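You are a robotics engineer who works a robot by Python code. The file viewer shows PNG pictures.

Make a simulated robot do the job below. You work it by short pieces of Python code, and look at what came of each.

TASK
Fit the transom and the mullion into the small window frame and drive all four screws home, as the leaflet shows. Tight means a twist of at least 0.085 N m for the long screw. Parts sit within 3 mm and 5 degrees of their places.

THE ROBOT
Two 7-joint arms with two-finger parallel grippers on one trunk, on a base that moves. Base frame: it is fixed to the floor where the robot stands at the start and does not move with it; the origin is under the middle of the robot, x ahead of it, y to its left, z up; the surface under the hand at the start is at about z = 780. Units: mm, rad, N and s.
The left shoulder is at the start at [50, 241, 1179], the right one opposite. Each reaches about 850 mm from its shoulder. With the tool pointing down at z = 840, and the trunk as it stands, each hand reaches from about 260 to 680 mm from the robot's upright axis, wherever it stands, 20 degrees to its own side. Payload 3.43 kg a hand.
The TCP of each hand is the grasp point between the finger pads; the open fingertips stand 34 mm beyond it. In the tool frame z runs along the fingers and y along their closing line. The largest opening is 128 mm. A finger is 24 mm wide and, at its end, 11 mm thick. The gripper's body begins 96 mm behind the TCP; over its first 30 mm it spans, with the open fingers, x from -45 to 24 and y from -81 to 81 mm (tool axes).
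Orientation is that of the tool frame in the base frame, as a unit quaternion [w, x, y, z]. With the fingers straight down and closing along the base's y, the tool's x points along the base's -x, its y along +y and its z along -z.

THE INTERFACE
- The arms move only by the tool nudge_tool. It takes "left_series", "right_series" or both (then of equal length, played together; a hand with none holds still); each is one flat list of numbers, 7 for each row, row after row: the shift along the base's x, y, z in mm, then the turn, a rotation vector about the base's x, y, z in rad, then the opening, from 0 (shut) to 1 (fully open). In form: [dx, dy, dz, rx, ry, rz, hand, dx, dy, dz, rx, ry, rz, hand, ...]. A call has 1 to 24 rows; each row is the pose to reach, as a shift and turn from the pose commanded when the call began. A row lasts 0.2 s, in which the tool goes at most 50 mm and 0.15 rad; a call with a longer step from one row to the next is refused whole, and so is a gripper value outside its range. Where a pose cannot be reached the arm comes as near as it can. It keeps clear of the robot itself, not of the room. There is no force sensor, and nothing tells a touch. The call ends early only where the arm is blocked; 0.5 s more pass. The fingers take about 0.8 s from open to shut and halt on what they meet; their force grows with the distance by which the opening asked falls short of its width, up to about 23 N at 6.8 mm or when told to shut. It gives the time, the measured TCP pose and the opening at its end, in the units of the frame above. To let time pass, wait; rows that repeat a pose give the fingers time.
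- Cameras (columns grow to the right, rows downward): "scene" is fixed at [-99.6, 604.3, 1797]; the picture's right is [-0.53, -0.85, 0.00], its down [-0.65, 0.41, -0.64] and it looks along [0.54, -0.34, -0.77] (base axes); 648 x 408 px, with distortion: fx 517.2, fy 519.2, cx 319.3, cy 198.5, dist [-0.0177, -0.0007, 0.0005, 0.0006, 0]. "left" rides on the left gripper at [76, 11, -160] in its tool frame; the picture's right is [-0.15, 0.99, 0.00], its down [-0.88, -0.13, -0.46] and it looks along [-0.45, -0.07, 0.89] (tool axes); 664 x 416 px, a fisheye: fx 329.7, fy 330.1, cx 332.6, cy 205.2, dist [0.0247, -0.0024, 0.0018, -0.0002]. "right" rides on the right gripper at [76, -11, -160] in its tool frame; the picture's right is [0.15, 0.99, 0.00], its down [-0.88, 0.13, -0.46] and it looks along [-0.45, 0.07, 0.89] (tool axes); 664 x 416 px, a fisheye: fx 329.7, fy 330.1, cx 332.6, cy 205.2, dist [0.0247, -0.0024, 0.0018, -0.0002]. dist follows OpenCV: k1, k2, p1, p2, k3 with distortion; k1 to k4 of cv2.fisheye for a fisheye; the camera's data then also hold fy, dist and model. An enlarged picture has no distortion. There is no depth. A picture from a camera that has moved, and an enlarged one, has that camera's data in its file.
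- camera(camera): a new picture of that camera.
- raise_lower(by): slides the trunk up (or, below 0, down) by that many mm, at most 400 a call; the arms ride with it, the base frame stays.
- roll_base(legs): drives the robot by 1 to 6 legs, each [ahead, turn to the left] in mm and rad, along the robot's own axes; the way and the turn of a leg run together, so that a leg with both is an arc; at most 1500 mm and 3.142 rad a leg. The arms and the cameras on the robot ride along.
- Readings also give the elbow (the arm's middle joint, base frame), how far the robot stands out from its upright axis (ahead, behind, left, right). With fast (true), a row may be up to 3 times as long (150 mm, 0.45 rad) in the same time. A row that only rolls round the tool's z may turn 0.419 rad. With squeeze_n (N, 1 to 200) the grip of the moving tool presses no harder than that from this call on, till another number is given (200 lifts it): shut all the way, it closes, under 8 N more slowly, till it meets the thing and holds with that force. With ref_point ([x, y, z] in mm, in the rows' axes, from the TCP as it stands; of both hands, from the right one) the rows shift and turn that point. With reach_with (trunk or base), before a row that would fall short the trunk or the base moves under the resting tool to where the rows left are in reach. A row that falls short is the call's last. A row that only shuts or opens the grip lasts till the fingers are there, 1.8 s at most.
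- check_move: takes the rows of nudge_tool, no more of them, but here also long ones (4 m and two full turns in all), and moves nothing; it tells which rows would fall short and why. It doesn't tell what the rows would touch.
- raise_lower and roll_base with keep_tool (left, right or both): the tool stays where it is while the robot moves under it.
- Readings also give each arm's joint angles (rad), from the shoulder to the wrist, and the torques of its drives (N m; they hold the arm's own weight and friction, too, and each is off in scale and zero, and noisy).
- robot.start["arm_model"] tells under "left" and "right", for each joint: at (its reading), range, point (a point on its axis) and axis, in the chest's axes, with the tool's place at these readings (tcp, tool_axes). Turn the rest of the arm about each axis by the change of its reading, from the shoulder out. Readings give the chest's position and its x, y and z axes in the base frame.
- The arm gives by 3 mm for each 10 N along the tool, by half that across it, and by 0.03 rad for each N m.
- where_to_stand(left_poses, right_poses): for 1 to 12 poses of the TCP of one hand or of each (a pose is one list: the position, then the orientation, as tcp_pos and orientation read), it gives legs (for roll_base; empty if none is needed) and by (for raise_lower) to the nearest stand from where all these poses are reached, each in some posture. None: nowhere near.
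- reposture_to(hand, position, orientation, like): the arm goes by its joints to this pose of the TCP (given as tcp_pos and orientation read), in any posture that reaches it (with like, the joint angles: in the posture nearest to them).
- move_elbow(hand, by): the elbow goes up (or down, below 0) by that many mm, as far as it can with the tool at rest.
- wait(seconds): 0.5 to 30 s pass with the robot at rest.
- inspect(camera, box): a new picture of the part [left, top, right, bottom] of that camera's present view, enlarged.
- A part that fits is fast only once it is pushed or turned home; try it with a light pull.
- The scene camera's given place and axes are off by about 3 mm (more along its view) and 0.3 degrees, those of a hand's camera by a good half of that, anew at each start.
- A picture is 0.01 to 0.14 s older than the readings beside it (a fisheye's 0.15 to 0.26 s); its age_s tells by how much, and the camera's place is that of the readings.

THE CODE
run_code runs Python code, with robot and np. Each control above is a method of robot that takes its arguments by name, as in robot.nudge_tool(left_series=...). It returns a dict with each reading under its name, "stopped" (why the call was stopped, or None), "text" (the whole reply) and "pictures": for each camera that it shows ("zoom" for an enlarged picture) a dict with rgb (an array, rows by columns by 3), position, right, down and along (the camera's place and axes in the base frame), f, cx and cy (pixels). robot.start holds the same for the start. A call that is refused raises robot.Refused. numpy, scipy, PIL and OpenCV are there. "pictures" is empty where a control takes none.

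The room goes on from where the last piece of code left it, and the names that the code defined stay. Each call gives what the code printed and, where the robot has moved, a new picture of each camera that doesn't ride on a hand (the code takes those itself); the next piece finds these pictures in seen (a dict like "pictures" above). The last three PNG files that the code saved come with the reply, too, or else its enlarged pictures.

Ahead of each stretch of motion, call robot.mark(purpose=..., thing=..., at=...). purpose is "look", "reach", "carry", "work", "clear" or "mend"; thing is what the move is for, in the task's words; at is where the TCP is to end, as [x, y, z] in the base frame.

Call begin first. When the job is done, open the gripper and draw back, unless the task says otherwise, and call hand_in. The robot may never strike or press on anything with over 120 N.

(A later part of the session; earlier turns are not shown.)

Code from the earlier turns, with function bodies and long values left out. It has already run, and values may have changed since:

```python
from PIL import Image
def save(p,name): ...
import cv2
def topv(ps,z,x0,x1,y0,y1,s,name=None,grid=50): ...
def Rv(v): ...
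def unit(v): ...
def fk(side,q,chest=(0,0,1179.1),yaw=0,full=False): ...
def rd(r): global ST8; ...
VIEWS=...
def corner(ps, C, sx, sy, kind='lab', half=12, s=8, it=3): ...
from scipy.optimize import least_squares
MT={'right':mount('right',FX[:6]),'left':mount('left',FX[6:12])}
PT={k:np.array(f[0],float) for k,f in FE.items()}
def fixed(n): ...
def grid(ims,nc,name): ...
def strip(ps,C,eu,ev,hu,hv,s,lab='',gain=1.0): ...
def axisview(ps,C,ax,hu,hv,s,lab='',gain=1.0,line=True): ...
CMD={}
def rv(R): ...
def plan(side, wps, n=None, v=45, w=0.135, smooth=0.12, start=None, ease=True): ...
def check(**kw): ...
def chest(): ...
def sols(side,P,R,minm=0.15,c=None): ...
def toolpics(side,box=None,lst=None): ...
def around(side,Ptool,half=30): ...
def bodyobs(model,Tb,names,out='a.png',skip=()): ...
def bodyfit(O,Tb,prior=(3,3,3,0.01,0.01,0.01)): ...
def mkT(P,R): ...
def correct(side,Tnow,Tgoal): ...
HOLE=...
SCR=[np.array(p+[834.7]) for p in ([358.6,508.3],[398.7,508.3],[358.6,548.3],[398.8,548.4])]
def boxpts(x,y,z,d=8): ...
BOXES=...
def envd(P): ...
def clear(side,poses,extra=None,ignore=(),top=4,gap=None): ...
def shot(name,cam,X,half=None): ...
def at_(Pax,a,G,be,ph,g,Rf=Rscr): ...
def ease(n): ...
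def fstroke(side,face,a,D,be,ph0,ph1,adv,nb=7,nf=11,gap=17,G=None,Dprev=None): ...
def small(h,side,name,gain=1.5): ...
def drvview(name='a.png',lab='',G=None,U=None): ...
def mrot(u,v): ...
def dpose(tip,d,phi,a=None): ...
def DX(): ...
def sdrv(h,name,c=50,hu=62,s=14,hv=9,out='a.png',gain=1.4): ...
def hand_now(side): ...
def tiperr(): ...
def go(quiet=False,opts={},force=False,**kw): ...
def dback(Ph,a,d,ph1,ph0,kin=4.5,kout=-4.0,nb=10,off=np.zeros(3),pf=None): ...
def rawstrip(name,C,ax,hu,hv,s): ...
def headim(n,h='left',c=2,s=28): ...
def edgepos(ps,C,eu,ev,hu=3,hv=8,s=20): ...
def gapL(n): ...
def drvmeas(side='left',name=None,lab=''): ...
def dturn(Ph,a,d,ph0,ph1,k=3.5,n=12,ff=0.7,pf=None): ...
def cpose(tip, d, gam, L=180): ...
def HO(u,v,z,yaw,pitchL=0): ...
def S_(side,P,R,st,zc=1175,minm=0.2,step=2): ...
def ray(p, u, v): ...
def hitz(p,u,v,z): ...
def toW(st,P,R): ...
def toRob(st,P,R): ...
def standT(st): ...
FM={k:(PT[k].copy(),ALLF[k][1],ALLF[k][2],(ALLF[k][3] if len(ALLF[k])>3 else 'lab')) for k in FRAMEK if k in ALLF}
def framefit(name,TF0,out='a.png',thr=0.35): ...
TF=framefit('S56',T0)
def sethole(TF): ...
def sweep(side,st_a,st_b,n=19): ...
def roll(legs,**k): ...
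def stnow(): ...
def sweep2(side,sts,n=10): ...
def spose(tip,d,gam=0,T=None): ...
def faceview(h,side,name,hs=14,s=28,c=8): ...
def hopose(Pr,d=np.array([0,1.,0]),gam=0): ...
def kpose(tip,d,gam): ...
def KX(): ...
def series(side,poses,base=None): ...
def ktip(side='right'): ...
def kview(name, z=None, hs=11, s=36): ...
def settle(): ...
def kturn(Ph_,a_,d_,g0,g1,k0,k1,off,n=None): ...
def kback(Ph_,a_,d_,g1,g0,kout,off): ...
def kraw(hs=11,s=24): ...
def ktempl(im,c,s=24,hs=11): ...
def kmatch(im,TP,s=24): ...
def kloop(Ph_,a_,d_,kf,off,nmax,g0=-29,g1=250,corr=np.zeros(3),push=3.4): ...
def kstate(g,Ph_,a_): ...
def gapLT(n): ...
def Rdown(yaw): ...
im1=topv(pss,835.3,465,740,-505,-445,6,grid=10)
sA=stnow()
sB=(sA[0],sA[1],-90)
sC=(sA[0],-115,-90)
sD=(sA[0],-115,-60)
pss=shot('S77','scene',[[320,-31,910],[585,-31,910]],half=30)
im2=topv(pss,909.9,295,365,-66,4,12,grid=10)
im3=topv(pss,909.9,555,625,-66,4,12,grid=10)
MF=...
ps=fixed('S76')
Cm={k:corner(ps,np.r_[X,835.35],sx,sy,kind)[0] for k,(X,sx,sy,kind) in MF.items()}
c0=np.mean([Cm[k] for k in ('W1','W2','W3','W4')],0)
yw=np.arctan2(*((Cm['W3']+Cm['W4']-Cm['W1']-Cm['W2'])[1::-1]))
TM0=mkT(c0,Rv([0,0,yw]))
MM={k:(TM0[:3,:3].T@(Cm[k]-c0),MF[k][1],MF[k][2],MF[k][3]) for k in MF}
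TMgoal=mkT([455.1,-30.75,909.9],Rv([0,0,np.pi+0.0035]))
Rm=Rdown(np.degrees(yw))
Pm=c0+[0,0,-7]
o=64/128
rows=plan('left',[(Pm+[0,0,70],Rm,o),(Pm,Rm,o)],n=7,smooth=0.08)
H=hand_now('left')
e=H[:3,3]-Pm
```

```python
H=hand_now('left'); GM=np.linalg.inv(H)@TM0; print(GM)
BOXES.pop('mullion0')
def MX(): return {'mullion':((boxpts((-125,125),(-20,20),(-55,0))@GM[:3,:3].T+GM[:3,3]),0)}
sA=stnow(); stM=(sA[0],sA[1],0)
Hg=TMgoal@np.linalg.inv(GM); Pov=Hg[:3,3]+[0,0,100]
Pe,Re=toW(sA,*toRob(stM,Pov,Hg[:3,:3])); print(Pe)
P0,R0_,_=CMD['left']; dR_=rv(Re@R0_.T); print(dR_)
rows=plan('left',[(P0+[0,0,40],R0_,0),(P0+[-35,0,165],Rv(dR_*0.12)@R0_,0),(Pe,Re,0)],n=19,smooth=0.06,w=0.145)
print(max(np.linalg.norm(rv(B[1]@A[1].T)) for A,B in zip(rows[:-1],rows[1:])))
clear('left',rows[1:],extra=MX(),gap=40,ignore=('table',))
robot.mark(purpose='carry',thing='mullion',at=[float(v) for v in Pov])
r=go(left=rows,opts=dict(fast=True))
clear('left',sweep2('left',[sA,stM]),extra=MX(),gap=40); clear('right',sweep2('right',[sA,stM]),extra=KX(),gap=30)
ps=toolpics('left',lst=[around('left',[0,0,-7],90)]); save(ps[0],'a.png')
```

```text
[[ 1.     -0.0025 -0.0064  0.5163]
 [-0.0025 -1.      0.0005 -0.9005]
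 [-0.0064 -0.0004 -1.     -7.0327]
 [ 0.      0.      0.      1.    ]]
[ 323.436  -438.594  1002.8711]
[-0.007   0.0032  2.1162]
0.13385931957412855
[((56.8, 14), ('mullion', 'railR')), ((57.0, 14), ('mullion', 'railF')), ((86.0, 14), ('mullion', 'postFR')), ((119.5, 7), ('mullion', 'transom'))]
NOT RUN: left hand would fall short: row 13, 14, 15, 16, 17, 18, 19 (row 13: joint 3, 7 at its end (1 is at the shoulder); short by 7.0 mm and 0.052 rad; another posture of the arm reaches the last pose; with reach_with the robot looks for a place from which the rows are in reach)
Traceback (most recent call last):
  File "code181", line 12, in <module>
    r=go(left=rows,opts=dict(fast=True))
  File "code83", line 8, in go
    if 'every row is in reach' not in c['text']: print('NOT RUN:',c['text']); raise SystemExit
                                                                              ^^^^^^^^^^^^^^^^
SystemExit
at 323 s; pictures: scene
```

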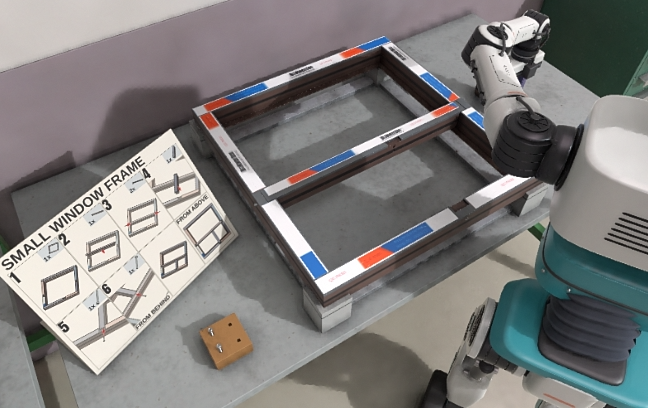

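```python
ang=dR_[2]-2*np.pi; tilt=Rv([dR_[0],dR_[1],0])
Rq=lambda f:Rv(np.array([dR_[0],dR_[1],0])*f)@Rv([0,0,ang*f])@R0_
Pu=P0+[-30,0,160]
wps=[(P0+[0,0,40],R0_,0),(Pu,Rq(0.06),0)]+[(Pu+(Pe-Pu)*f,Rq(0.06+0.94*f),0) for f in (0.33,0.66)]+[(Pe,Re,0)]
rows=plan('left',wps,n=22,smooth=0.05,w=0.24)
print(max(np.linalg.norm(rv(B[1]@A[1].T)) for A,B in zip(rows[:-1],rows[1:])))
clear('left',rows[1:],extra=MX(),gap=40,ignore=('table',))
robot.mark(purpose='carry',thing='mullion',at=[float(v) for v in Pov])
r=go(left=rows,opts=dict(fast=True))
clear('left',sweep2('left',[sA,stM]),extra=MX(),gap=40); clear('right',sweep2('right',[sA,stM]),extra=KX(),gap=30)
ps=toolpics('left',lst=[around('left',[0,0,-7],90)]); save(ps[0],'a.png')
```

```text
0.22809396130704715
[((64.1, 9), ('mullion', 'railR')), ((70.5, 20), ('mullion', 'railF')), ((88.6, 20), ('mullion', 'postFR')), ((118.6, 9), ('mullion', 'transom'))]
left t 327.7 pos [324.3, -438.2, 1001.8] err [ 0.9  0.4 -1.1] [0.0024 0.003  0.0056] gap 40.1 q [1.761, 0.487, -1.585, 1.763, -1.395, 1.609, -1.859] tq [11.38, -0.33, 8.66, -0.98, -0.01, 0.03, -0.19] elbow [505.9, -198.3, 1220.3] chest [21.1, -115.1, 1168.9]
[((44.9, 4), ('mullion', 'railR')), ((44.9, 9), ('mullion', 'railF')), ((44.9, 9), ('mullion', 'transom')), ((58.8, 5), ('finger', 'railR'))]
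[((156.0, 9), ('shaft', 'railR')), ((174.7, 9), ('shaft', 'transom')), ((197.4, 9), ('collar', 'railR')), ((212.7, 9), ('finger', 'railR'))]
at 328 s; pictures: scene, a.png
```

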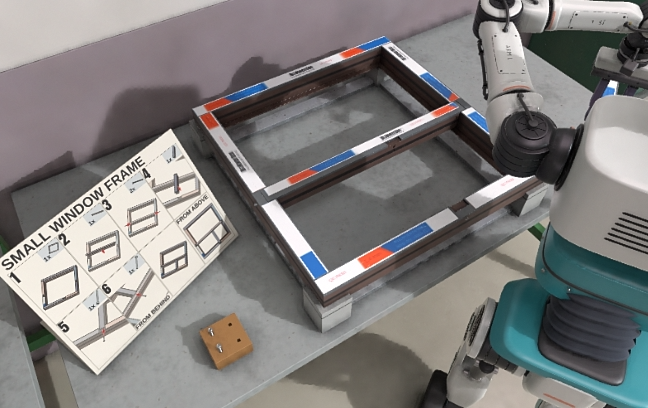

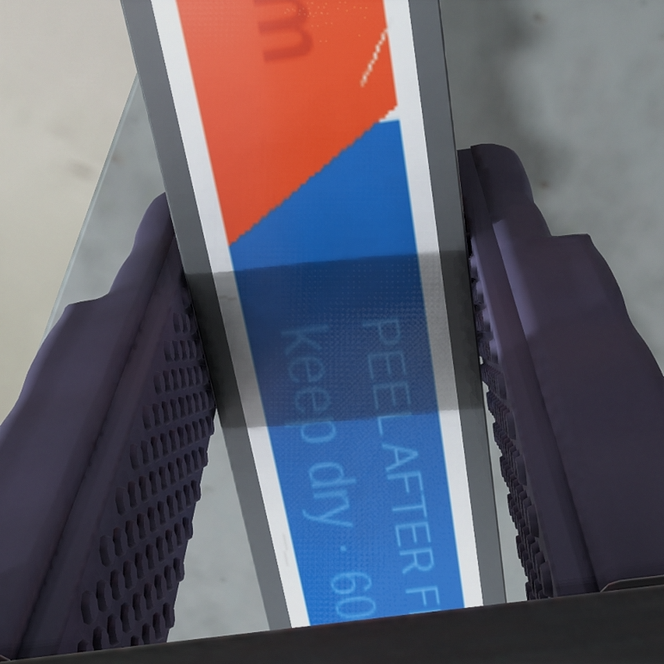

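```python
robot.mark(purpose='carry',thing='mullion',at=[float(v) for v in Pov])
r=roll([[0,float(np.radians(-sA[2]))]])
H=hand_now('left'); Tb=H@GM; print(Tb[:3,3]-TMgoal[:3,3],rv(Tb[:3,:3]@TMgoal[:3,:3].T))
grid([robot.camera(camera=c)['pictures'][c]['rgb'] for c in ('left','right')],2,'a.png')
```

```text
t 330.7 stopped None base [19.9, -114.9, -0.015] chest [21.2, -115.2, 1168.9]
left [455.9, -35.8, 1002.0] [0.003, 0.004, 1.0, 0.003] gap 40.1 q [1.763, 0.48, -1.587, 1.759, -1.396, 1.613, -1.854] tq [11.79, 0.05, 8.38, -0.71, -0.11, -0.02, -0.1] elbow [352.5, 248.9, 1220.9]
right [434.1, -468.0, 1087.1] [-0.244, 0.701, 0.284, 0.606] gap 29.1 q [0.122, 2.189, -0.833, 2.091, 0.953, 0.918, -2.538] tq [5.09, 10.1, 5.79, -1.67, 0.55, 1.04, 0.13] elbow [55.1, -615.8, 1334.9]
[]
[ 1.0054 -5.4564 98.5079] [ 0.0049  0.0007 -0.0082]
at 331 s; pictures: scene, a.png
```

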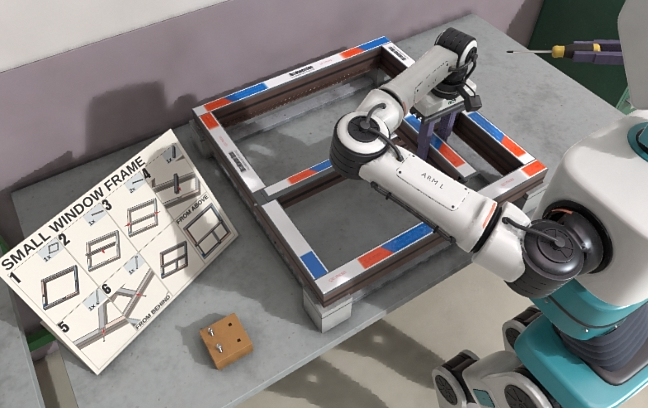

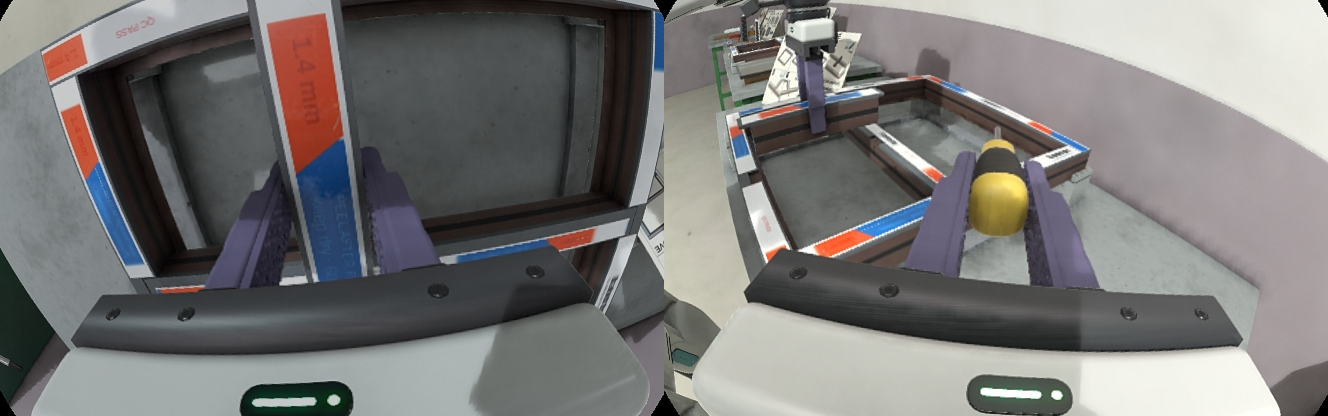

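```python
def refine(name,out='c.png',TFr=None):
    TFr=TF if TFr is None else TFr
    for it in range(2):
        O=bodyobs(FM,TFr,[name],out); T=VIEWS[name]['T']; o=T[:3,3]
        D=np.array([T[:3,:3].T@unit(x[4]-o) for x in O]); X=np.array([TFr[:3,:3]@x[2]+TFr[:3,3] for x in O])
        def T_(v): Tn=T.copy(); Tn[:3,3]+=v[:3]; Tn[:3,:3]=Rv(v[3:])@T[:3,:3]; return Tn
        def res(v):
            Tn=T_(v); return np.r_[np.cross(D@Tn[:3,:3].T,X-Tn[:3,3]).ravel()/0.15,v[:3]/1.2,v[3:]/0.003]
        s=least_squares(res,np.zeros(6),x_scale=[1,1,1,.003,.003,.003],loss='cauchy',f_scale=2); VIEWS[name]['T']=T_(s.x)
    print(name,np.round(s.x,4),[(x[1],round(float(np.linalg.norm(s.fun[3*i:3*i+3])*0.15),2)) for i,x in enumerate(O)])
def mgoal(dz): T=TMgoal.copy(); T[2,3]+=dz; return T
def mmove(Tnow,Tgoal,n=None,**k):
    P,R=correct('left',Tnow,Tgoal); rows=plan('left',[(P,R,0)],n=n,**k); return rows
rows=mmove(Tb,mgoal(57),n=4)
robot.mark(purpose='carry',thing='mullion',at=[float(v) for v in rows[-1][0]])
r=go(left=rows); settle()
H=hand_now('left'); Tb=H@GM; print(Tb[:3,3]-TMgoal[:3,3],rv(Tb[:3,:3]@TMgoal[:3,:3].T))
def mpts(Tb): return [Tb[:3,:3]@[x,0,0]+Tb[:3,3] for x in (-105,105)]
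fp=[TF[:3,:3]@PT[k]+TF[:3,3] for k in ('fW1','fr1','rR1','rW1','rb1','lW1','fB1')]
shot('R80','right',mpts(Tb)+fp,half=34); refine('R80')
shot('S80','scene',mpts(Tb),half=36)
shot('L80','left',[Tb[:3,:3]@[x,0,0]+Tb[:3,3] for x in (90,)]+[TF[:3,:3]@PT[k]+TF[:3,3] for k in ('fr1','rR1','rW1','lW1','lB1')],half=50); refine('L80','b.png')
O=bodyobs(MM,Tb,['R80','S80','L80'],'a.png'); Tf=bodyfit(O,Tb)
def mrep(Tf): print('centre',np.round(Tf[:3,3]-TMgoal[:3,3],2),'rot',np.round(rv(Tf[:3,:3]@TMgoal[:3,:3].T),4),'rear end',np.round((Tf-TMgoal)[:3]@[-120,0,0,1],2),'front end',np.round((Tf-TMgoal)[:3]@[120,0,0,1],2))
mrep(Tf)
```

```text
left t 332.0 pos [457.0, -26.8, 960.3] err [ 2.1  3.6 -0.2] [0.0029 0.0027 0.0018] gap 40.1 q [1.693, 0.506, -1.63, 1.794, -1.473, 1.55, -1.843] tq [11.17, -0.19, 8.44, -0.62, -0.07, -0.1, -0.18] elbow [355.1, 255.1, 1202.0] chest [21.2, -114.9, 1168.9]
[ 0.6587  2.2848 57.0925] [ 0.004   0.0021 -0.0003]
R80 [ 0.0289  0.0064 -0.0287  0.      0.      0.    ] [('rR1', 0.04), ('rb1', 0.02), ('fW1', 0.0), ('fW2', 0.0), ('rR2', 0.09), ('fW3', 0.03), ('fW4', 0.03), ('fB1', 0.02), ('fB2', 0.03), ('fr2', 0.09), ('fr1', 0.06)]
L80 [-0.0454 -0.0551 -0.0268  0.0001 -0.0002  0.    ] [('rR1', 0.06), ('lW2', 0.03), ('rb1', 0.01), ('lW1', 0.02), ('rR2', 0.05), ('lW4', 0.03), ('fr2', 0.04), ('fr1', 0.1), ('lW3', 0.03), ('rb2', 0.04)]
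[('R80', 'W1', 0.1), ('R80', 'W2', 0.07), ('R80', 'B1', 0.37), ('R80', 'B2', 0.17), ('R80', 'R1', 0.08), ('R80', 'R2', 0.25), ('R80', 'W3', 0.08), ('R80', 'W4', 0.08), ('S80', 'B1', 0.31), ('S80', 'B2', 0.2), ('S80', 'R1', 0.06), ('S80', 'R2', 0.2), ('S80', 'W3', 0.19), ('L80', 'R1', 0.28), ('L80', 'R2', 0.41)]
centre [ 0.62  2.62 57.16] rot [ 0.0033  0.     -0.0016] rear end [ 0.62  2.44 57.15] front end [ 0.62  2.81 57.16]
at 332 s; pictures: scene, c.png, b.png, a.png
```

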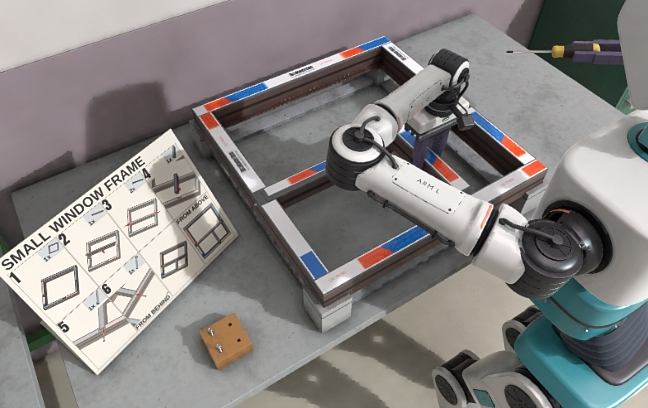

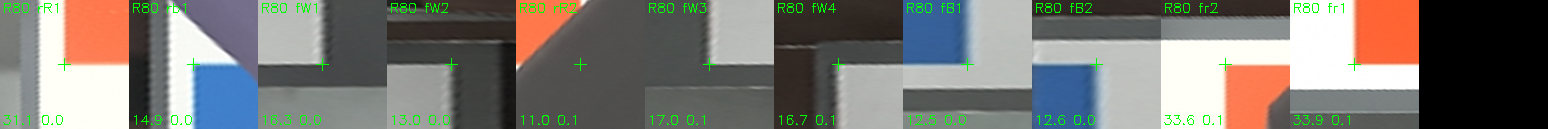

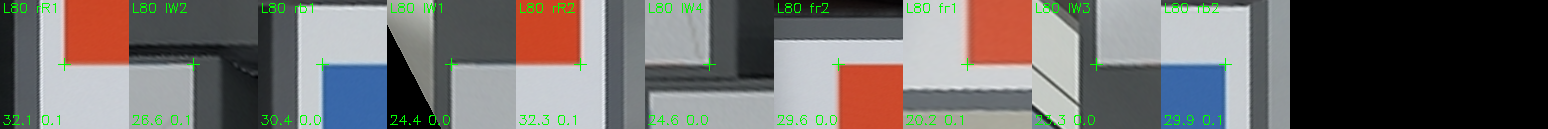

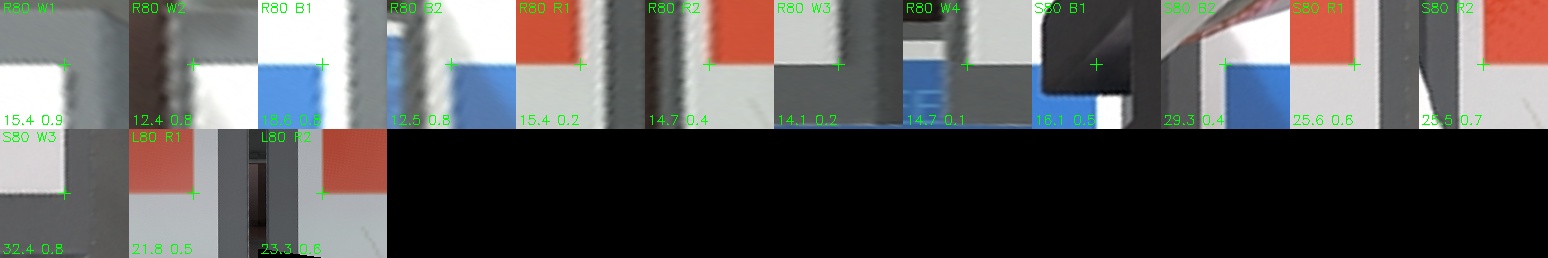

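```python
def mmeas(tag,Tb):
    shot('R'+tag,'right',mpts(Tb),half=34); VIEWS['R'+tag]['T']=VIEWS['R80']['T']; shot('S'+tag,'scene',mpts(Tb),half=36)
    O=bodyobs(MM,Tb,['R'+tag,'S'+tag],'a.png'); Tf=bodyfit(O,Tb); mrep(Tf); return Tf
GM=np.linalg.inv(H)@Tf
P,R=correct('left',Tf,mgoal(57)); rows=[(P-[0,0,k],R,0) for k in (1,5,10,13)]
robot.mark(purpose='carry',thing='mullion',at=[float(v) for v in P-[0,0,57]])
r=go(left=rows)
H=hand_now('left'); Tb=H@GM; mrep(Tb); Tf=mmeas('81',Tb)
```

```text
left t 333.5 pos [454.2, -31.8, 947.4] err [-0.1  1.2  0.1] [ 0.0002  0.0008 -0.0018] gap 40.1 q [1.667, 0.504, -1.641, 1.801, -1.499, 1.522, -1.836] tq [11.43, -0.15, 8.49, -0.18, -0.07, -0.16, -0.17] elbow [357.6, 255.0, 1194.6] chest [20.5, -115.0, 1169.3]
centre [-1.37 -1.04 43.85] rot [-0.0053 -0.0022 -0.0019] rear end [-1.37 -1.27 44.12] front end [-1.37 -0.81 43.59]
[('R81', 'W1', 0.29), ('R81', 'W2', 0.11), ('R81', 'B1', 0.7), ('R81', 'B2', 0.5), ('R81', 'R2', 0.22), ('R81', 'W4', 0.17), ('S81', 'B2', 1.16), ('S81', 'R1', 0.44), ('S81', 'R2', 0.66), ('S81', 'W3', 0.19)]
centre [-0.3   0.06 45.78] rot [-0.0059 -0.0045 -0.0073] rear end [-0.3  -0.81 46.32] front end [-0.3   0.93 45.23]
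at 334 s; pictures: scene, a.png
```

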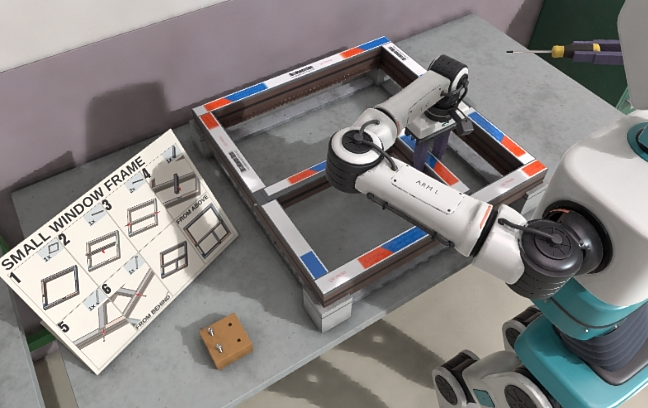

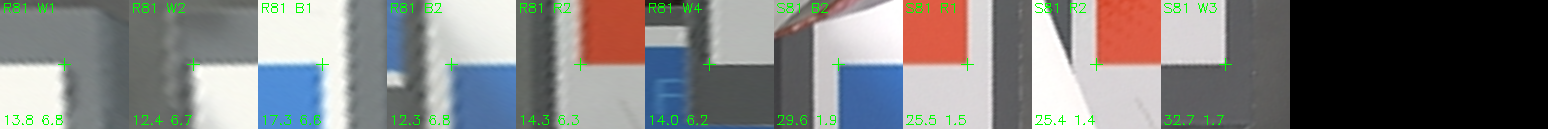

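```python
P,R,_=CMD['left']; d=np.array([0.8,0.8,-35.7])
rows=[(P+d*[1,1,0]*min(1,f*2.5)+d*[0,0,f],R,0) for f in (0.2,0.5,0.8,1)]
r=go(left=rows); settle()
H=hand_now('left'); Tb=H@GM; mrep(Tb); Tf=mmeas('82',Tb)
ps=fixed('S82'); im1=topv(ps,Tf[2,3],315,365,-60,0,10,grid=10); psr=fixed('R82'); im2=strip(psr,[575,-51,905],[1,0,0],[0,0,-1],30,25,10,'rear end, plane y=-51',1.4); im3=strip(psr,[338,-51.5,905],[1,0,0],[0,0,-1],30,25,10,'front end',1.4); grid([im1,im3,im2],3,'b.png')
```

```text
left t 334.6 pos [455.9, -30.6, 910.9] err [ 0.8  1.6 -0.7] [ 0.0002  0.0008 -0.0018] gap 40.1 q [1.606, 0.504, -1.681, 1.798, -1.567, 1.466, -1.836] tq [11.71, 0.19, 8.86, 0.06, -0.11, -0.21, -0.17] elbow [355.2, 253.5, 1176.8] chest [20.4, -115.0, 1169.3]
centre [ 0.07 -0.1   8.68] rot [-0.0077 -0.0018 -0.002 ] rear end [ 0.07 -0.35  8.89] front end [0.07 0.14 8.47]
[('R82', 'W1', 0.02), ('R82', 'W2', 0.02), ('R82', 'B1', 0.37), ('R82', 'B2', 0.29), ('R82', 'R1', 0.21), ('R82', 'R2', 0.35), ('R82', 'W3', 0.04), ('R82', 'W4', 0.14), ('S82', 'B2', 0.33), ('S82', 'R1', 0.09)]
centre [0.91 0.41 8.22] rot [-0.0081 -0.0009 -0.0022] rear end [0.91 0.15 8.32] front end [0.91 0.67 8.11]
at 335 s; pictures: scene, a.png, b.png
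```

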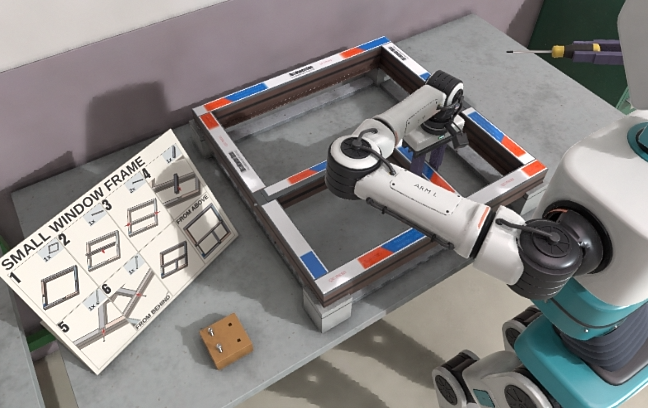

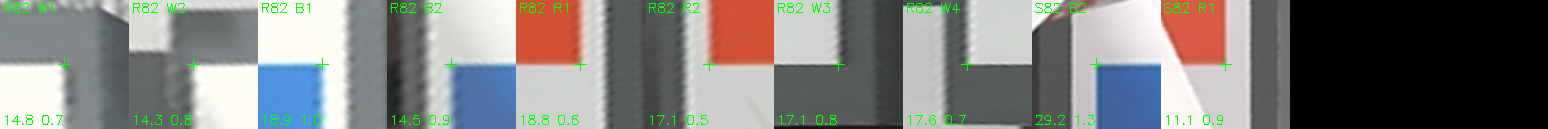

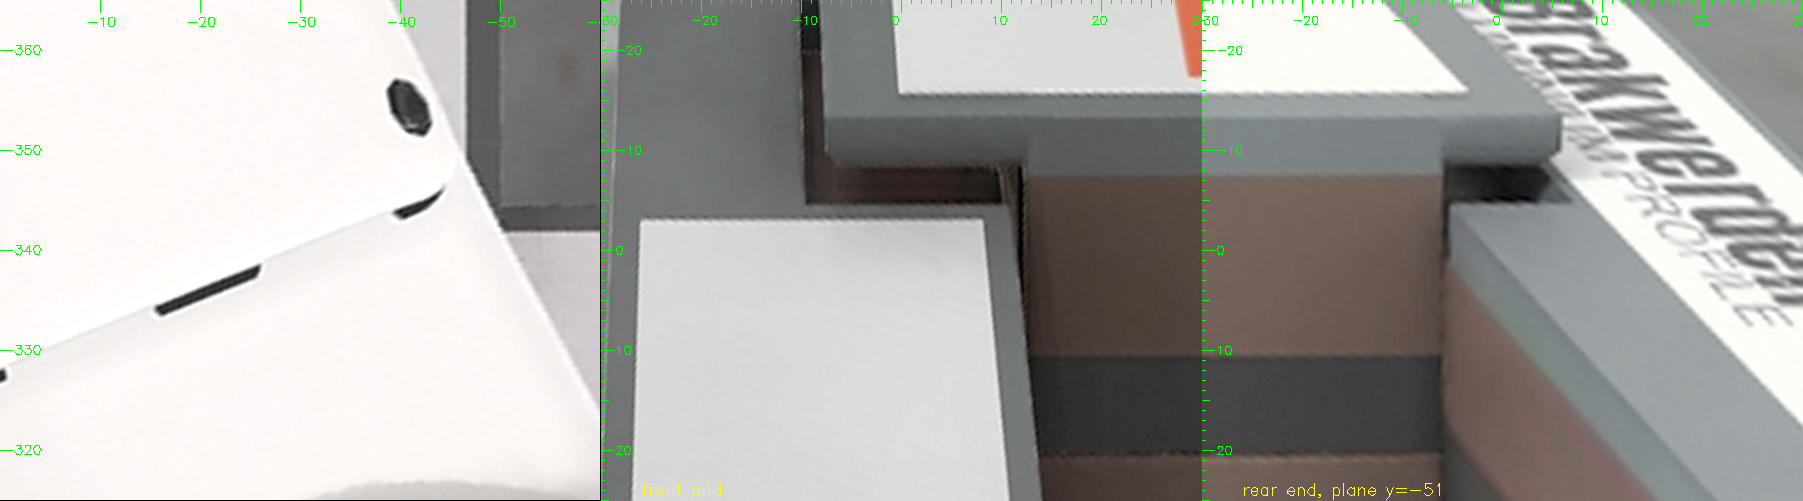

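```python
P,R=correct('left',Tf,mgoal(8.2)); P=P+[0.2,0.1,0]
r=go(left=[(P-[0,0,k],R,0) for k in (1,4,7,9.5)]); settle()
H=hand_now('left'); Tb=H@GM; mrep(Tb); Tf=mmeas('83',mgoal(0))
psr=fixed('R83'); im2=strip(psr,[575,-51,905],[1,0,0],[0,0,-1],30,25,12,'rear end, plane y=-51',1.4); im3=strip(psr,[338,-51.5,905],[1,0,0],[0,0,-1],30,25,12,'front end',1.4); grid([im3,im2],2,'b.png')
```

```text
left t 336.1 pos [455.3, -31.9, 903.4] err [0.9 0.6 1.3] [-0.0019  0.0019 -0.0019] gap 40.0 q [1.593, 0.492, -1.691, 1.792, -1.581, 1.463, -1.829] tq [10.37, 0.34, 8.09, 0.18, 0.11, -0.2, -0.2] elbow [358.9, 251.5, 1172.0] chest [20.3, -114.9, 1169.3]
centre [-0.77 -0.99  0.19] rot [ 0.0035 -0.0002 -0.001 ] rear end [-0.77 -1.11  0.21] front end [-0.77 -0.88  0.17]
[('R83', 'W1', 0.08), ('R83', 'W2', 0.05), ('R83', 'B1', 0.38), ('R83', 'B2', 0.22), ('R83', 'R1', 0.15), ('R83', 'R2', 0.31), ('R83', 'W3', 0.03), ('R83', 'W4', 0.14), ('S83', 'B2', 0.14)]
centre [-0.14 -0.4   0.04] rot [ 0.0015 -0.     -0.0024] rear end [-0.14 -0.69  0.04] front end [-0.14 -0.12  0.03]
at 337 s; pictures: scene, a.png, b.png
```

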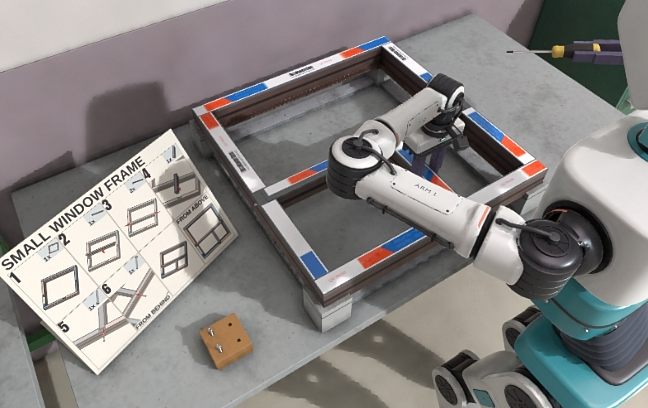

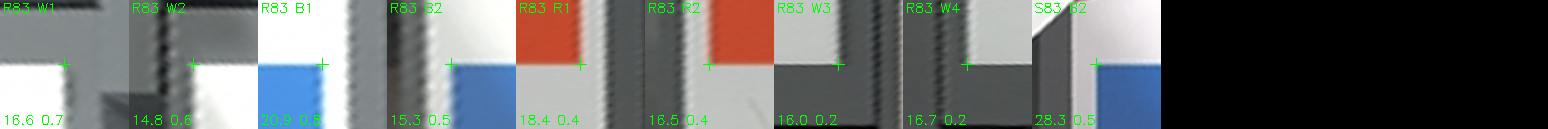

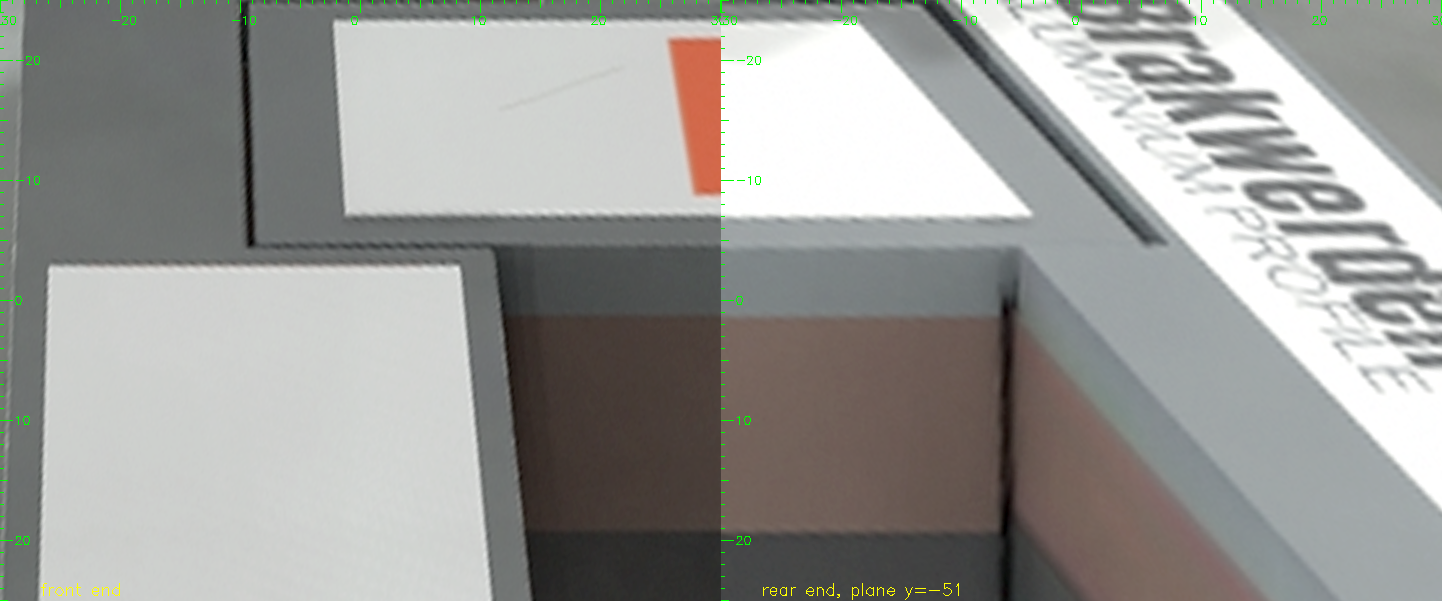

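```python
BOXES['mullion']=([349,-51,855],[570,-11,910])
for yaw in (180,225,270):
    print(yaw,[s for s in S_('left',SCR[2]+[0,0,29],Rdown(yaw),stnow(),zc=1169,step=1) if s[0][5]>0 and s[2] in (-84,-102)])
P,R,_=CMD['left']; o1=60/128; o2=24/128; Rk=Rdown(225); Ph_=SCR[2]+[0,0,29+30]
rows=[(P,R,o1)]+plan('left',[(P+[0,0,72],R,o1),(np.array([385,400,985.]),Rdown(215),o2),(Ph_+[0,-10,45],Rk,o2),(Ph_,Rk,o2)],start=(P,R,o1),smooth=0.05)
print(len(rows),max(np.linalg.norm(B[0]-A[0]) for A,B in zip(rows[:-1],rows[1:])),[np.round(p[0]-P,1) for p in rows[:5]])
clear('left',rows,top=5)
robot.mark(purpose='clear',thing='mullion',at=[float(v) for v in P+[0,0,72]])
c=check(left=rows)
```

```text
Traceback (most recent call last):
  File "code127", line 2, in S_
    try: return [(np.round(q,2).tolist(),round(float(m),2),round(float(sg))) for q,m,sg in sols(side,P,R,minm,(np.array([st[0],st[1],zc]),np.radians(st[2])))][::step]
                                                                                           ~~~~^^^^^^^^^^^^^^^^^^^^^^^^^^^^^^^^^^^^^^^^^^^^^^^^^^^^^^^^^^^^^^
  File "code27", line 4, in sols
    c=c or chest(); q,d=allik(side,P,R,*c); q=q.reshape(-1,7); m=marg(side,q); return [(q[i],m[i],np.degrees(SIG[i%len(SIG)])) for i in range(len(q)) if m[i]>minm]
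                        ~~~~~^^^^^^^^^^^^^
  File "code22", line 26, in allik
    s=euler(Rs,ax[0],ax[1],ax[2],b1)
  File "code22", line 10, in euler
    t1=ang(a1,rotm(a2,t2)@a3,v)
TypeError: 'numpy.float64' object is not callable
at 337 s; pictures: none, as the robot has not moved
```

```python
import linecache,ast
defs={}
for i in range(1,400):
    src=''.join(linecache.getlines('code%d'%i))
    if not src: continue
    try: tr=ast.parse(src)
    except Exception: continue
    for nd in tr.body:
        if isinstance(nd,ast.FunctionDef): defs[nd.name]=(i,ast.get_source_segment(src,nd))
bad=[n for n in defs if not callable(globals().get(n))]; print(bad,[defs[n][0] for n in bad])
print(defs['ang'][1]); exec(defs['ang'][1],globals())
```

```text
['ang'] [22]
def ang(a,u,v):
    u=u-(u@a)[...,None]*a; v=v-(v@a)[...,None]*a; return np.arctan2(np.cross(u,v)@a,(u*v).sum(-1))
at 337 s; pictures: none, as the robot has not moved
```

```python
for yaw in (180,225,270):
    print(yaw,[s for s in S_('left',SCR[2]+[0,0,29],Rdown(yaw),stnow(),zc=1169,step=1) if s[0][5]>0 and s[2] in (-84,-102)])
P,R,_=CMD['left']; o1=60/128; o2=24/128; Rk=Rdown(225); Ph_=SCR[2]+[0,0,29+30]
rows=[(P,R,o1)]+plan('left',[(P+[0,0,72],R,o1),(np.array([385,400,985.]),Rdown(215),o2),(Ph_+[0,-10,45],Rk,o2),(Ph_,Rk,o2)],start=(P,R,o1),smooth=0.05)
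print(len(rows),max(np.linalg.norm(B[0]-A[0]) for A,B in zip(rows[:-1],rows[1:])),[np.round(p[0]-P,1) for p in rows[:5]])
clear('left',rows,top=5)
c=check(left=rows)
```

```text
180 [([-0.2, 1.33, 0.29, 1.27, -1.82, 1.59, 2.79], 0.21, -102)]
225 [([-0.2, 1.33, 0.29, 1.27, -1.82, 1.59, -2.7], 0.3, -102), ([-0.7, 1.51, 0.53, 1.27, -1.57, 1.4, -2.68], 0.32, -84)]
270 [([-0.2, 1.33, 0.3, 1.27, -1.82, 1.59, -1.92], 0.42, -102), ([-0.7, 1.51, 0.53, 1.27, -1.57, 1.4, -1.89], 0.46, -84)]
18 44.02845192824161 [array([0., 0., 0.]), array([ 0. ,  0. , 26.4]), array([-1.4,  9. , 61.6]), array([-6.7, 41.9, 73.1]), array([-13.7,  85.4,  74.1])]
[((8.4, 0), ('finger', 'mullion')), ((23.4, 17), ('finger', 'scr2')), ((25.4, 17), ('finger', 'scr3')), ((37.8, 9), ('finger', 'railL')), ((45.7, 17), ('finger', 'block'))]
every row is in reach
at 337 s; pictures: scene
```

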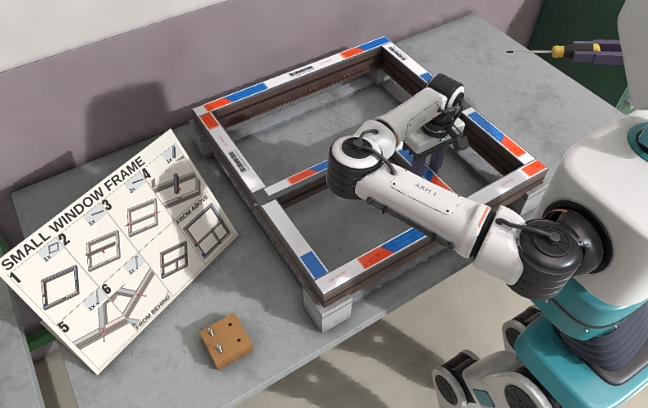

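```python
Rk=Rdown(270)
rows=[(P,R,o1)]+plan('left',[(P+[0,0,72],R,o1),(np.array([385,400,985.]),Rdown(250),o2),(Ph_+[0,-10,45],Rk,o2),(Ph_,Rk,o2)],start=(P,R,o1),smooth=0.05,n=18,w=0.14)
clear('left',rows[1:],top=4)
robot.mark(purpose='reach',thing='third screw, in the block',at=[float(v) for v in SCR[2]+[0,0,29]])
r=go(left=rows,opts=dict(fast=True)); settle()
psl=shot('L84','left',[SCR[2]],half=45)
im=topv(psl,836.5,330,415,515,580,10,grid=10).copy()
for i in (2,3): cv2.circle(im,(int((580-SCR[i][1])*10),int((415-SCR[i][0])*10)),45,(255,0,0),1)
Image.fromarray(im).save('a.png'); print(hand_now('left')[:3,3]-Ph_)
pss=shot('S84','scene',[[335,-31,910],[575,-31,910]],half=30)
im2=topv(pss,909.9,295,365,-66,4,12,grid=10); im3=topv(pss,909.9,555,625,-66,4,12,grid=10); grid([im2,im3],2,'b.png')
```

```text
[((8.6, 0), ('finger', 'mullion')), ((23.9, 17), ('finger', 'scr2')), ((26.0, 17), ('finger', 'scr3')), ((38.2, 9), ('finger', 'railL'))]
left t 341.5 pos [358.4, 549.1, 891.3] err [-0.2  0.8 -2.4] [ 0.0014 -0.0014 -0.0028] gap 23.7 q [1.524, 1.623, -1.653, 1.295, -1.536, 1.447, -1.892] tq [4.21, 1.13, 7.33, 0.51, -0.11, -0.09, -0.1] elbow [79.7, 435.1, 1164.9] chest [20.9, -115.6, 1164.8]
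[-0.398   0.1228 -2.6314]
at 342 s; pictures: scene, a.png, b.png
```

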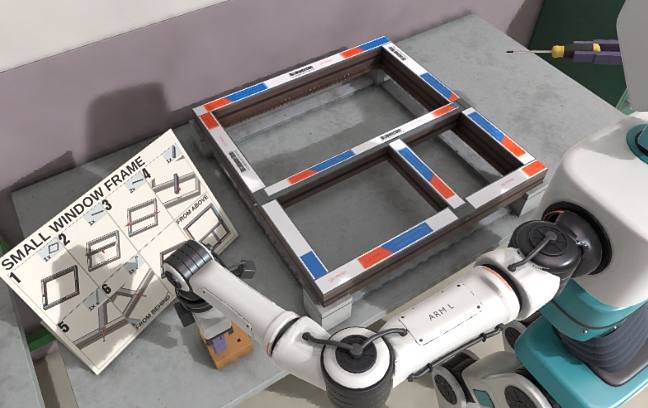

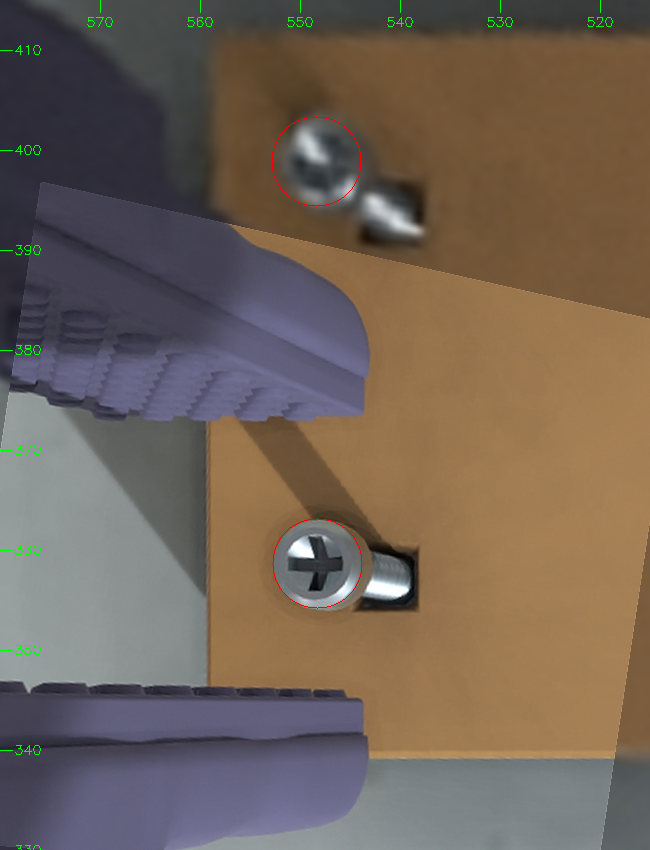

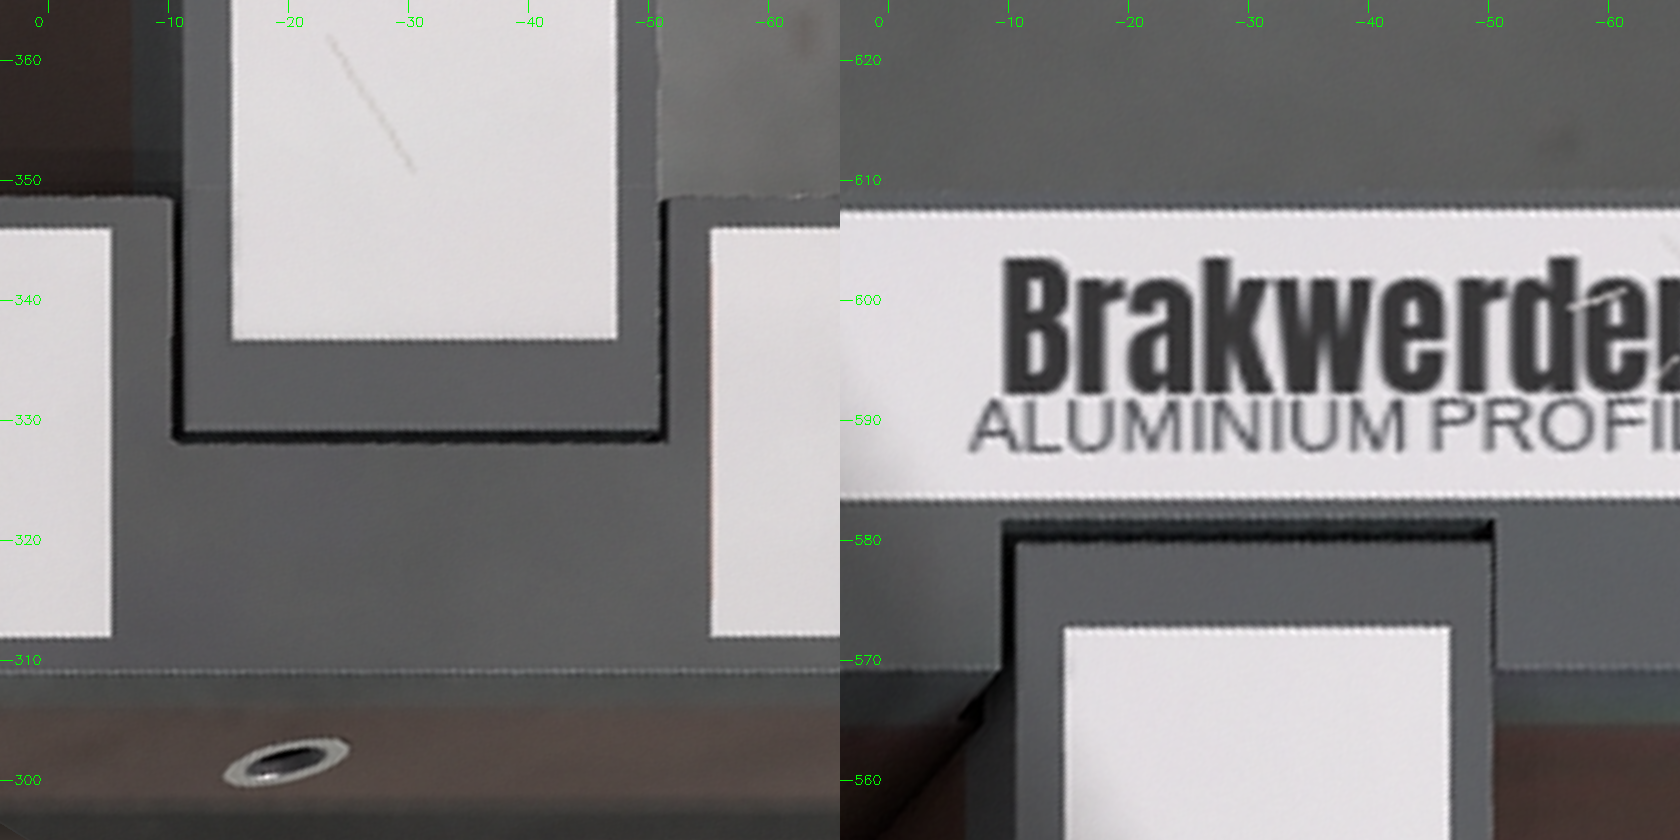

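```python
Pg=SCR[2]+[0.3,-0.3,29+2.2]
r=go(left=plan('left',[(Pg,Rk,o2)],n=3)); H=hand_now('left'); q=np.linalg.inv(H)@np.r_[SCR[2],1]; print(q)
if abs(q[2]-29)>1.5 or abs(q[1])>2 or abs(q[0])>4: print('off'); raise SystemExit
r=go(left=[(Pg,Rk,0)])
if not 7<ST8['left_finger_gap']<9.5: raise SystemExit
robot.mark(purpose='carry',thing='third screw, to the front rail',at=[float(v) for v in Pg+[0,0,100]])
r=go(left=[(Pg+[0,0,k],Rk,0) for k in (6,18,36,60,80,90)])
BOXES.pop('scr2')
ps=toolpics('left',lst=[around('left',[0,0,50],34)])
im,ev=axisview(ps,[0,0,50.],[0,0,1.],45,12,18,'left',1.3); Image.fromarray(im).save('a.png'); print(ev,MT['left'][:3,3],q)
```

```text
left t 343.0 pos [358.6, 548.9, 865.1] err [-0.3  0.9 -0.8] [ 0.0014  0.0014 -0.0028] gap 23.7 q [1.471, 1.607, -1.693, 1.279, -1.504, 1.361, -1.897] tq [4.24, 1.1, 7.12, 0.03, -0.04, -0.11, -0.16] elbow [84.0, 431.5, 1162.3] chest [20.9, -115.6, 1164.8]
[-0.1313 -0.1473 29.183   1.    ]
left t 343.8 pos [358.6, 548.8, 865.2] err [-0.3  0.8 -0.7] [ 0.0014  0.0014 -0.0028] gap 8.0 q [1.471, 1.607, -1.693, 1.279, -1.506, 1.361, -1.897] tq [4.29, 1.02, 7.21, -0.02, -0.04, -0.08, -0.15] elbow [84.0, 431.5, 1162.3] chest [20.9, -115.6, 1164.8]
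left t 345.5 pos [359.2, 549.2, 955.0] err [ 0.3  1.2 -0.9] [ 0.0014 -0.0014 -0.0028] gap 8.0 q [1.576, 1.62, -1.487, 1.286, -1.599, 1.655, -1.897] tq [3.99, -0.34, 7.13, 0.57, -0.08, -0.12, -0.14] elbow [82.3, 437.0, 1166.9] chest [20.9, -115.6, 1164.8]
[-0.1784  0.984   0.    ] [  73.5864   13.341  -156.9687] [-0.1313 -0.1473 29.183   1.    ]
at 345 s; pictures: scene, a.png
```

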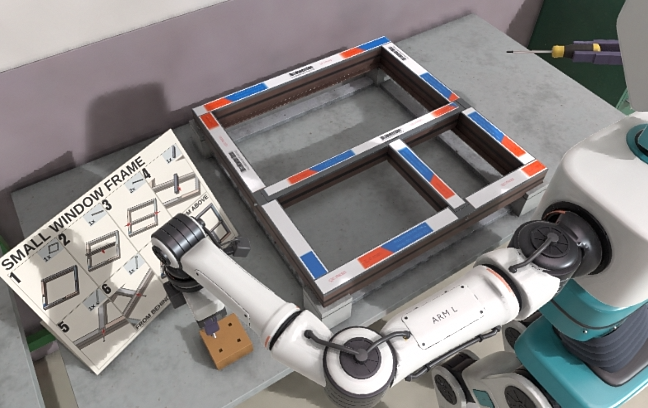

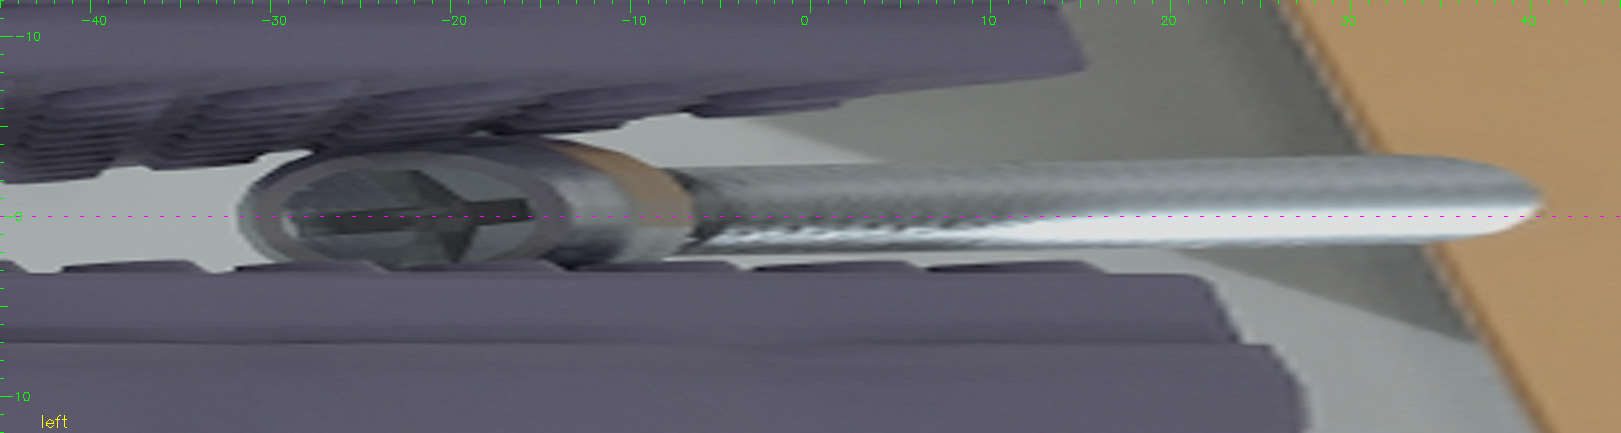

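```python
Ts=np.array([0.45,-1.0,81.4]); Us=unit([0.007,-0.02,1])
def spose(tip,d,gam=0):
    R=cpose([0,0,0],d,gam)[1]@mrot(np.array([0,0,1.]),Us).T; return (np.array(tip)-R@Ts,R,0)
SX={'screw':(np.array([Ts-k*Us for k in range(0,52,5)]),3)}
robot.mark(purpose='carry',thing='third screw, to the front rail',at=[-80.,555.,955.])
r=roll([[-440,0]])
PF,aF=HOLE['front']
P1,R1,_=spose(PF-14*aF,aF)
S=[x for x in sols('left',P1,R1,0.3) if -135<=x[2]<=-85]
for q,m,sg in S: print(np.round(q,2),round(m,2),round(sg),np.round(fk('left',q,*chest(),True)[2][3]))
```

```text
t 348.2 stopped None base [-425.2, -112.6, -0.009] chest [-423.7, -109.2, 1166.0]
left [-87.9, 557.2, 955.3] [0.0, 0.707, -0.707, -0.001] gap 8.0 q [1.574, 1.62, -1.489, 1.286, -1.599, 1.655, -1.897] tq [4.13, -0.15, 7.31, 0.38, -0.11, 0.08, -0.16] elbow [-367.1, 441.5, 1168.6]
right [-6.6, -459.0, 1086.9] [-0.246, 0.701, 0.287, 0.605] gap 29.1 q [0.124, 2.197, -0.829, 2.093, 0.955, 0.922, -2.529] tq [4.52, 9.83, 5.89, -1.8, 0.52, 1.11, 0.18] elbow [-386.7, -612.0, 1334.9]
[]
[ 0.57  0.33 -1.09  1.52  2.21  0.95  1.6 ] 0.65 -132 [-201.  214.  920.]
[ 0.64  0.36 -1.19  1.52  2.26  1.01  1.66] 0.61 -126 [-188.  222.  933.]
[ 0.71  0.38 -1.29  1.52  2.3   1.07  1.71] 0.56 -120 [-174.  228.  947.]
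[ 0.79  0.4  -1.4   1.52  2.35  1.12  1.77] 0.51 -114 [-161.  232.  962.]
[ 0.87  0.41 -1.51  1.52  2.4   1.17  1.83] 0.46 -108 [-148.  234.  978.]
[ 0.94  0.41 -1.61  1.52  2.46  1.22  1.89] 0.41 -102 [-135.  234.  994.]
[ 1.02  0.4  -1.72  1.52  2.51  1.26  1.95] 0.35 -96 [-123.  233. 1010.]
[ 0.57  0.33 -1.09  1.52 -0.93 -0.95 -1.54] 0.73 -132 [-201.  214.  920.]
[ 0.64  0.36 -1.19  1.52 -0.89 -1.01 -1.49] 0.76 -126 [-188.  222.  933.]
[ 0.71  0.38 -1.29  1.52 -0.84 -1.07 -1.43] 0.78 -120 [-174.  228.  947.]
[ 0.79  0.4  -1.4   1.52 -0.79 -1.12 -1.37] 0.8 -114 [-161.  232.  962.]
[ 0.87  0.41 -1.51  1.52 -0.74 -1.17 -1.32] 0.81 -108 [-148.  234.  978.]
[ 0.94  0.41 -1.61  1.52 -0.69 -1.22 -1.26] 0.79 -102 [-135.  234.  994.]
[ 1.02  0.4  -1.72  1.52 -0.63 -1.26 -1.19] 0.74 -96 [-123.  233. 1010.]
[ 1.1   0.39 -1.83  1.52 -0.57 -1.3  -1.13] 0.7 -90 [-112.  229. 1027.]
at 348 s; pictures: scene
```

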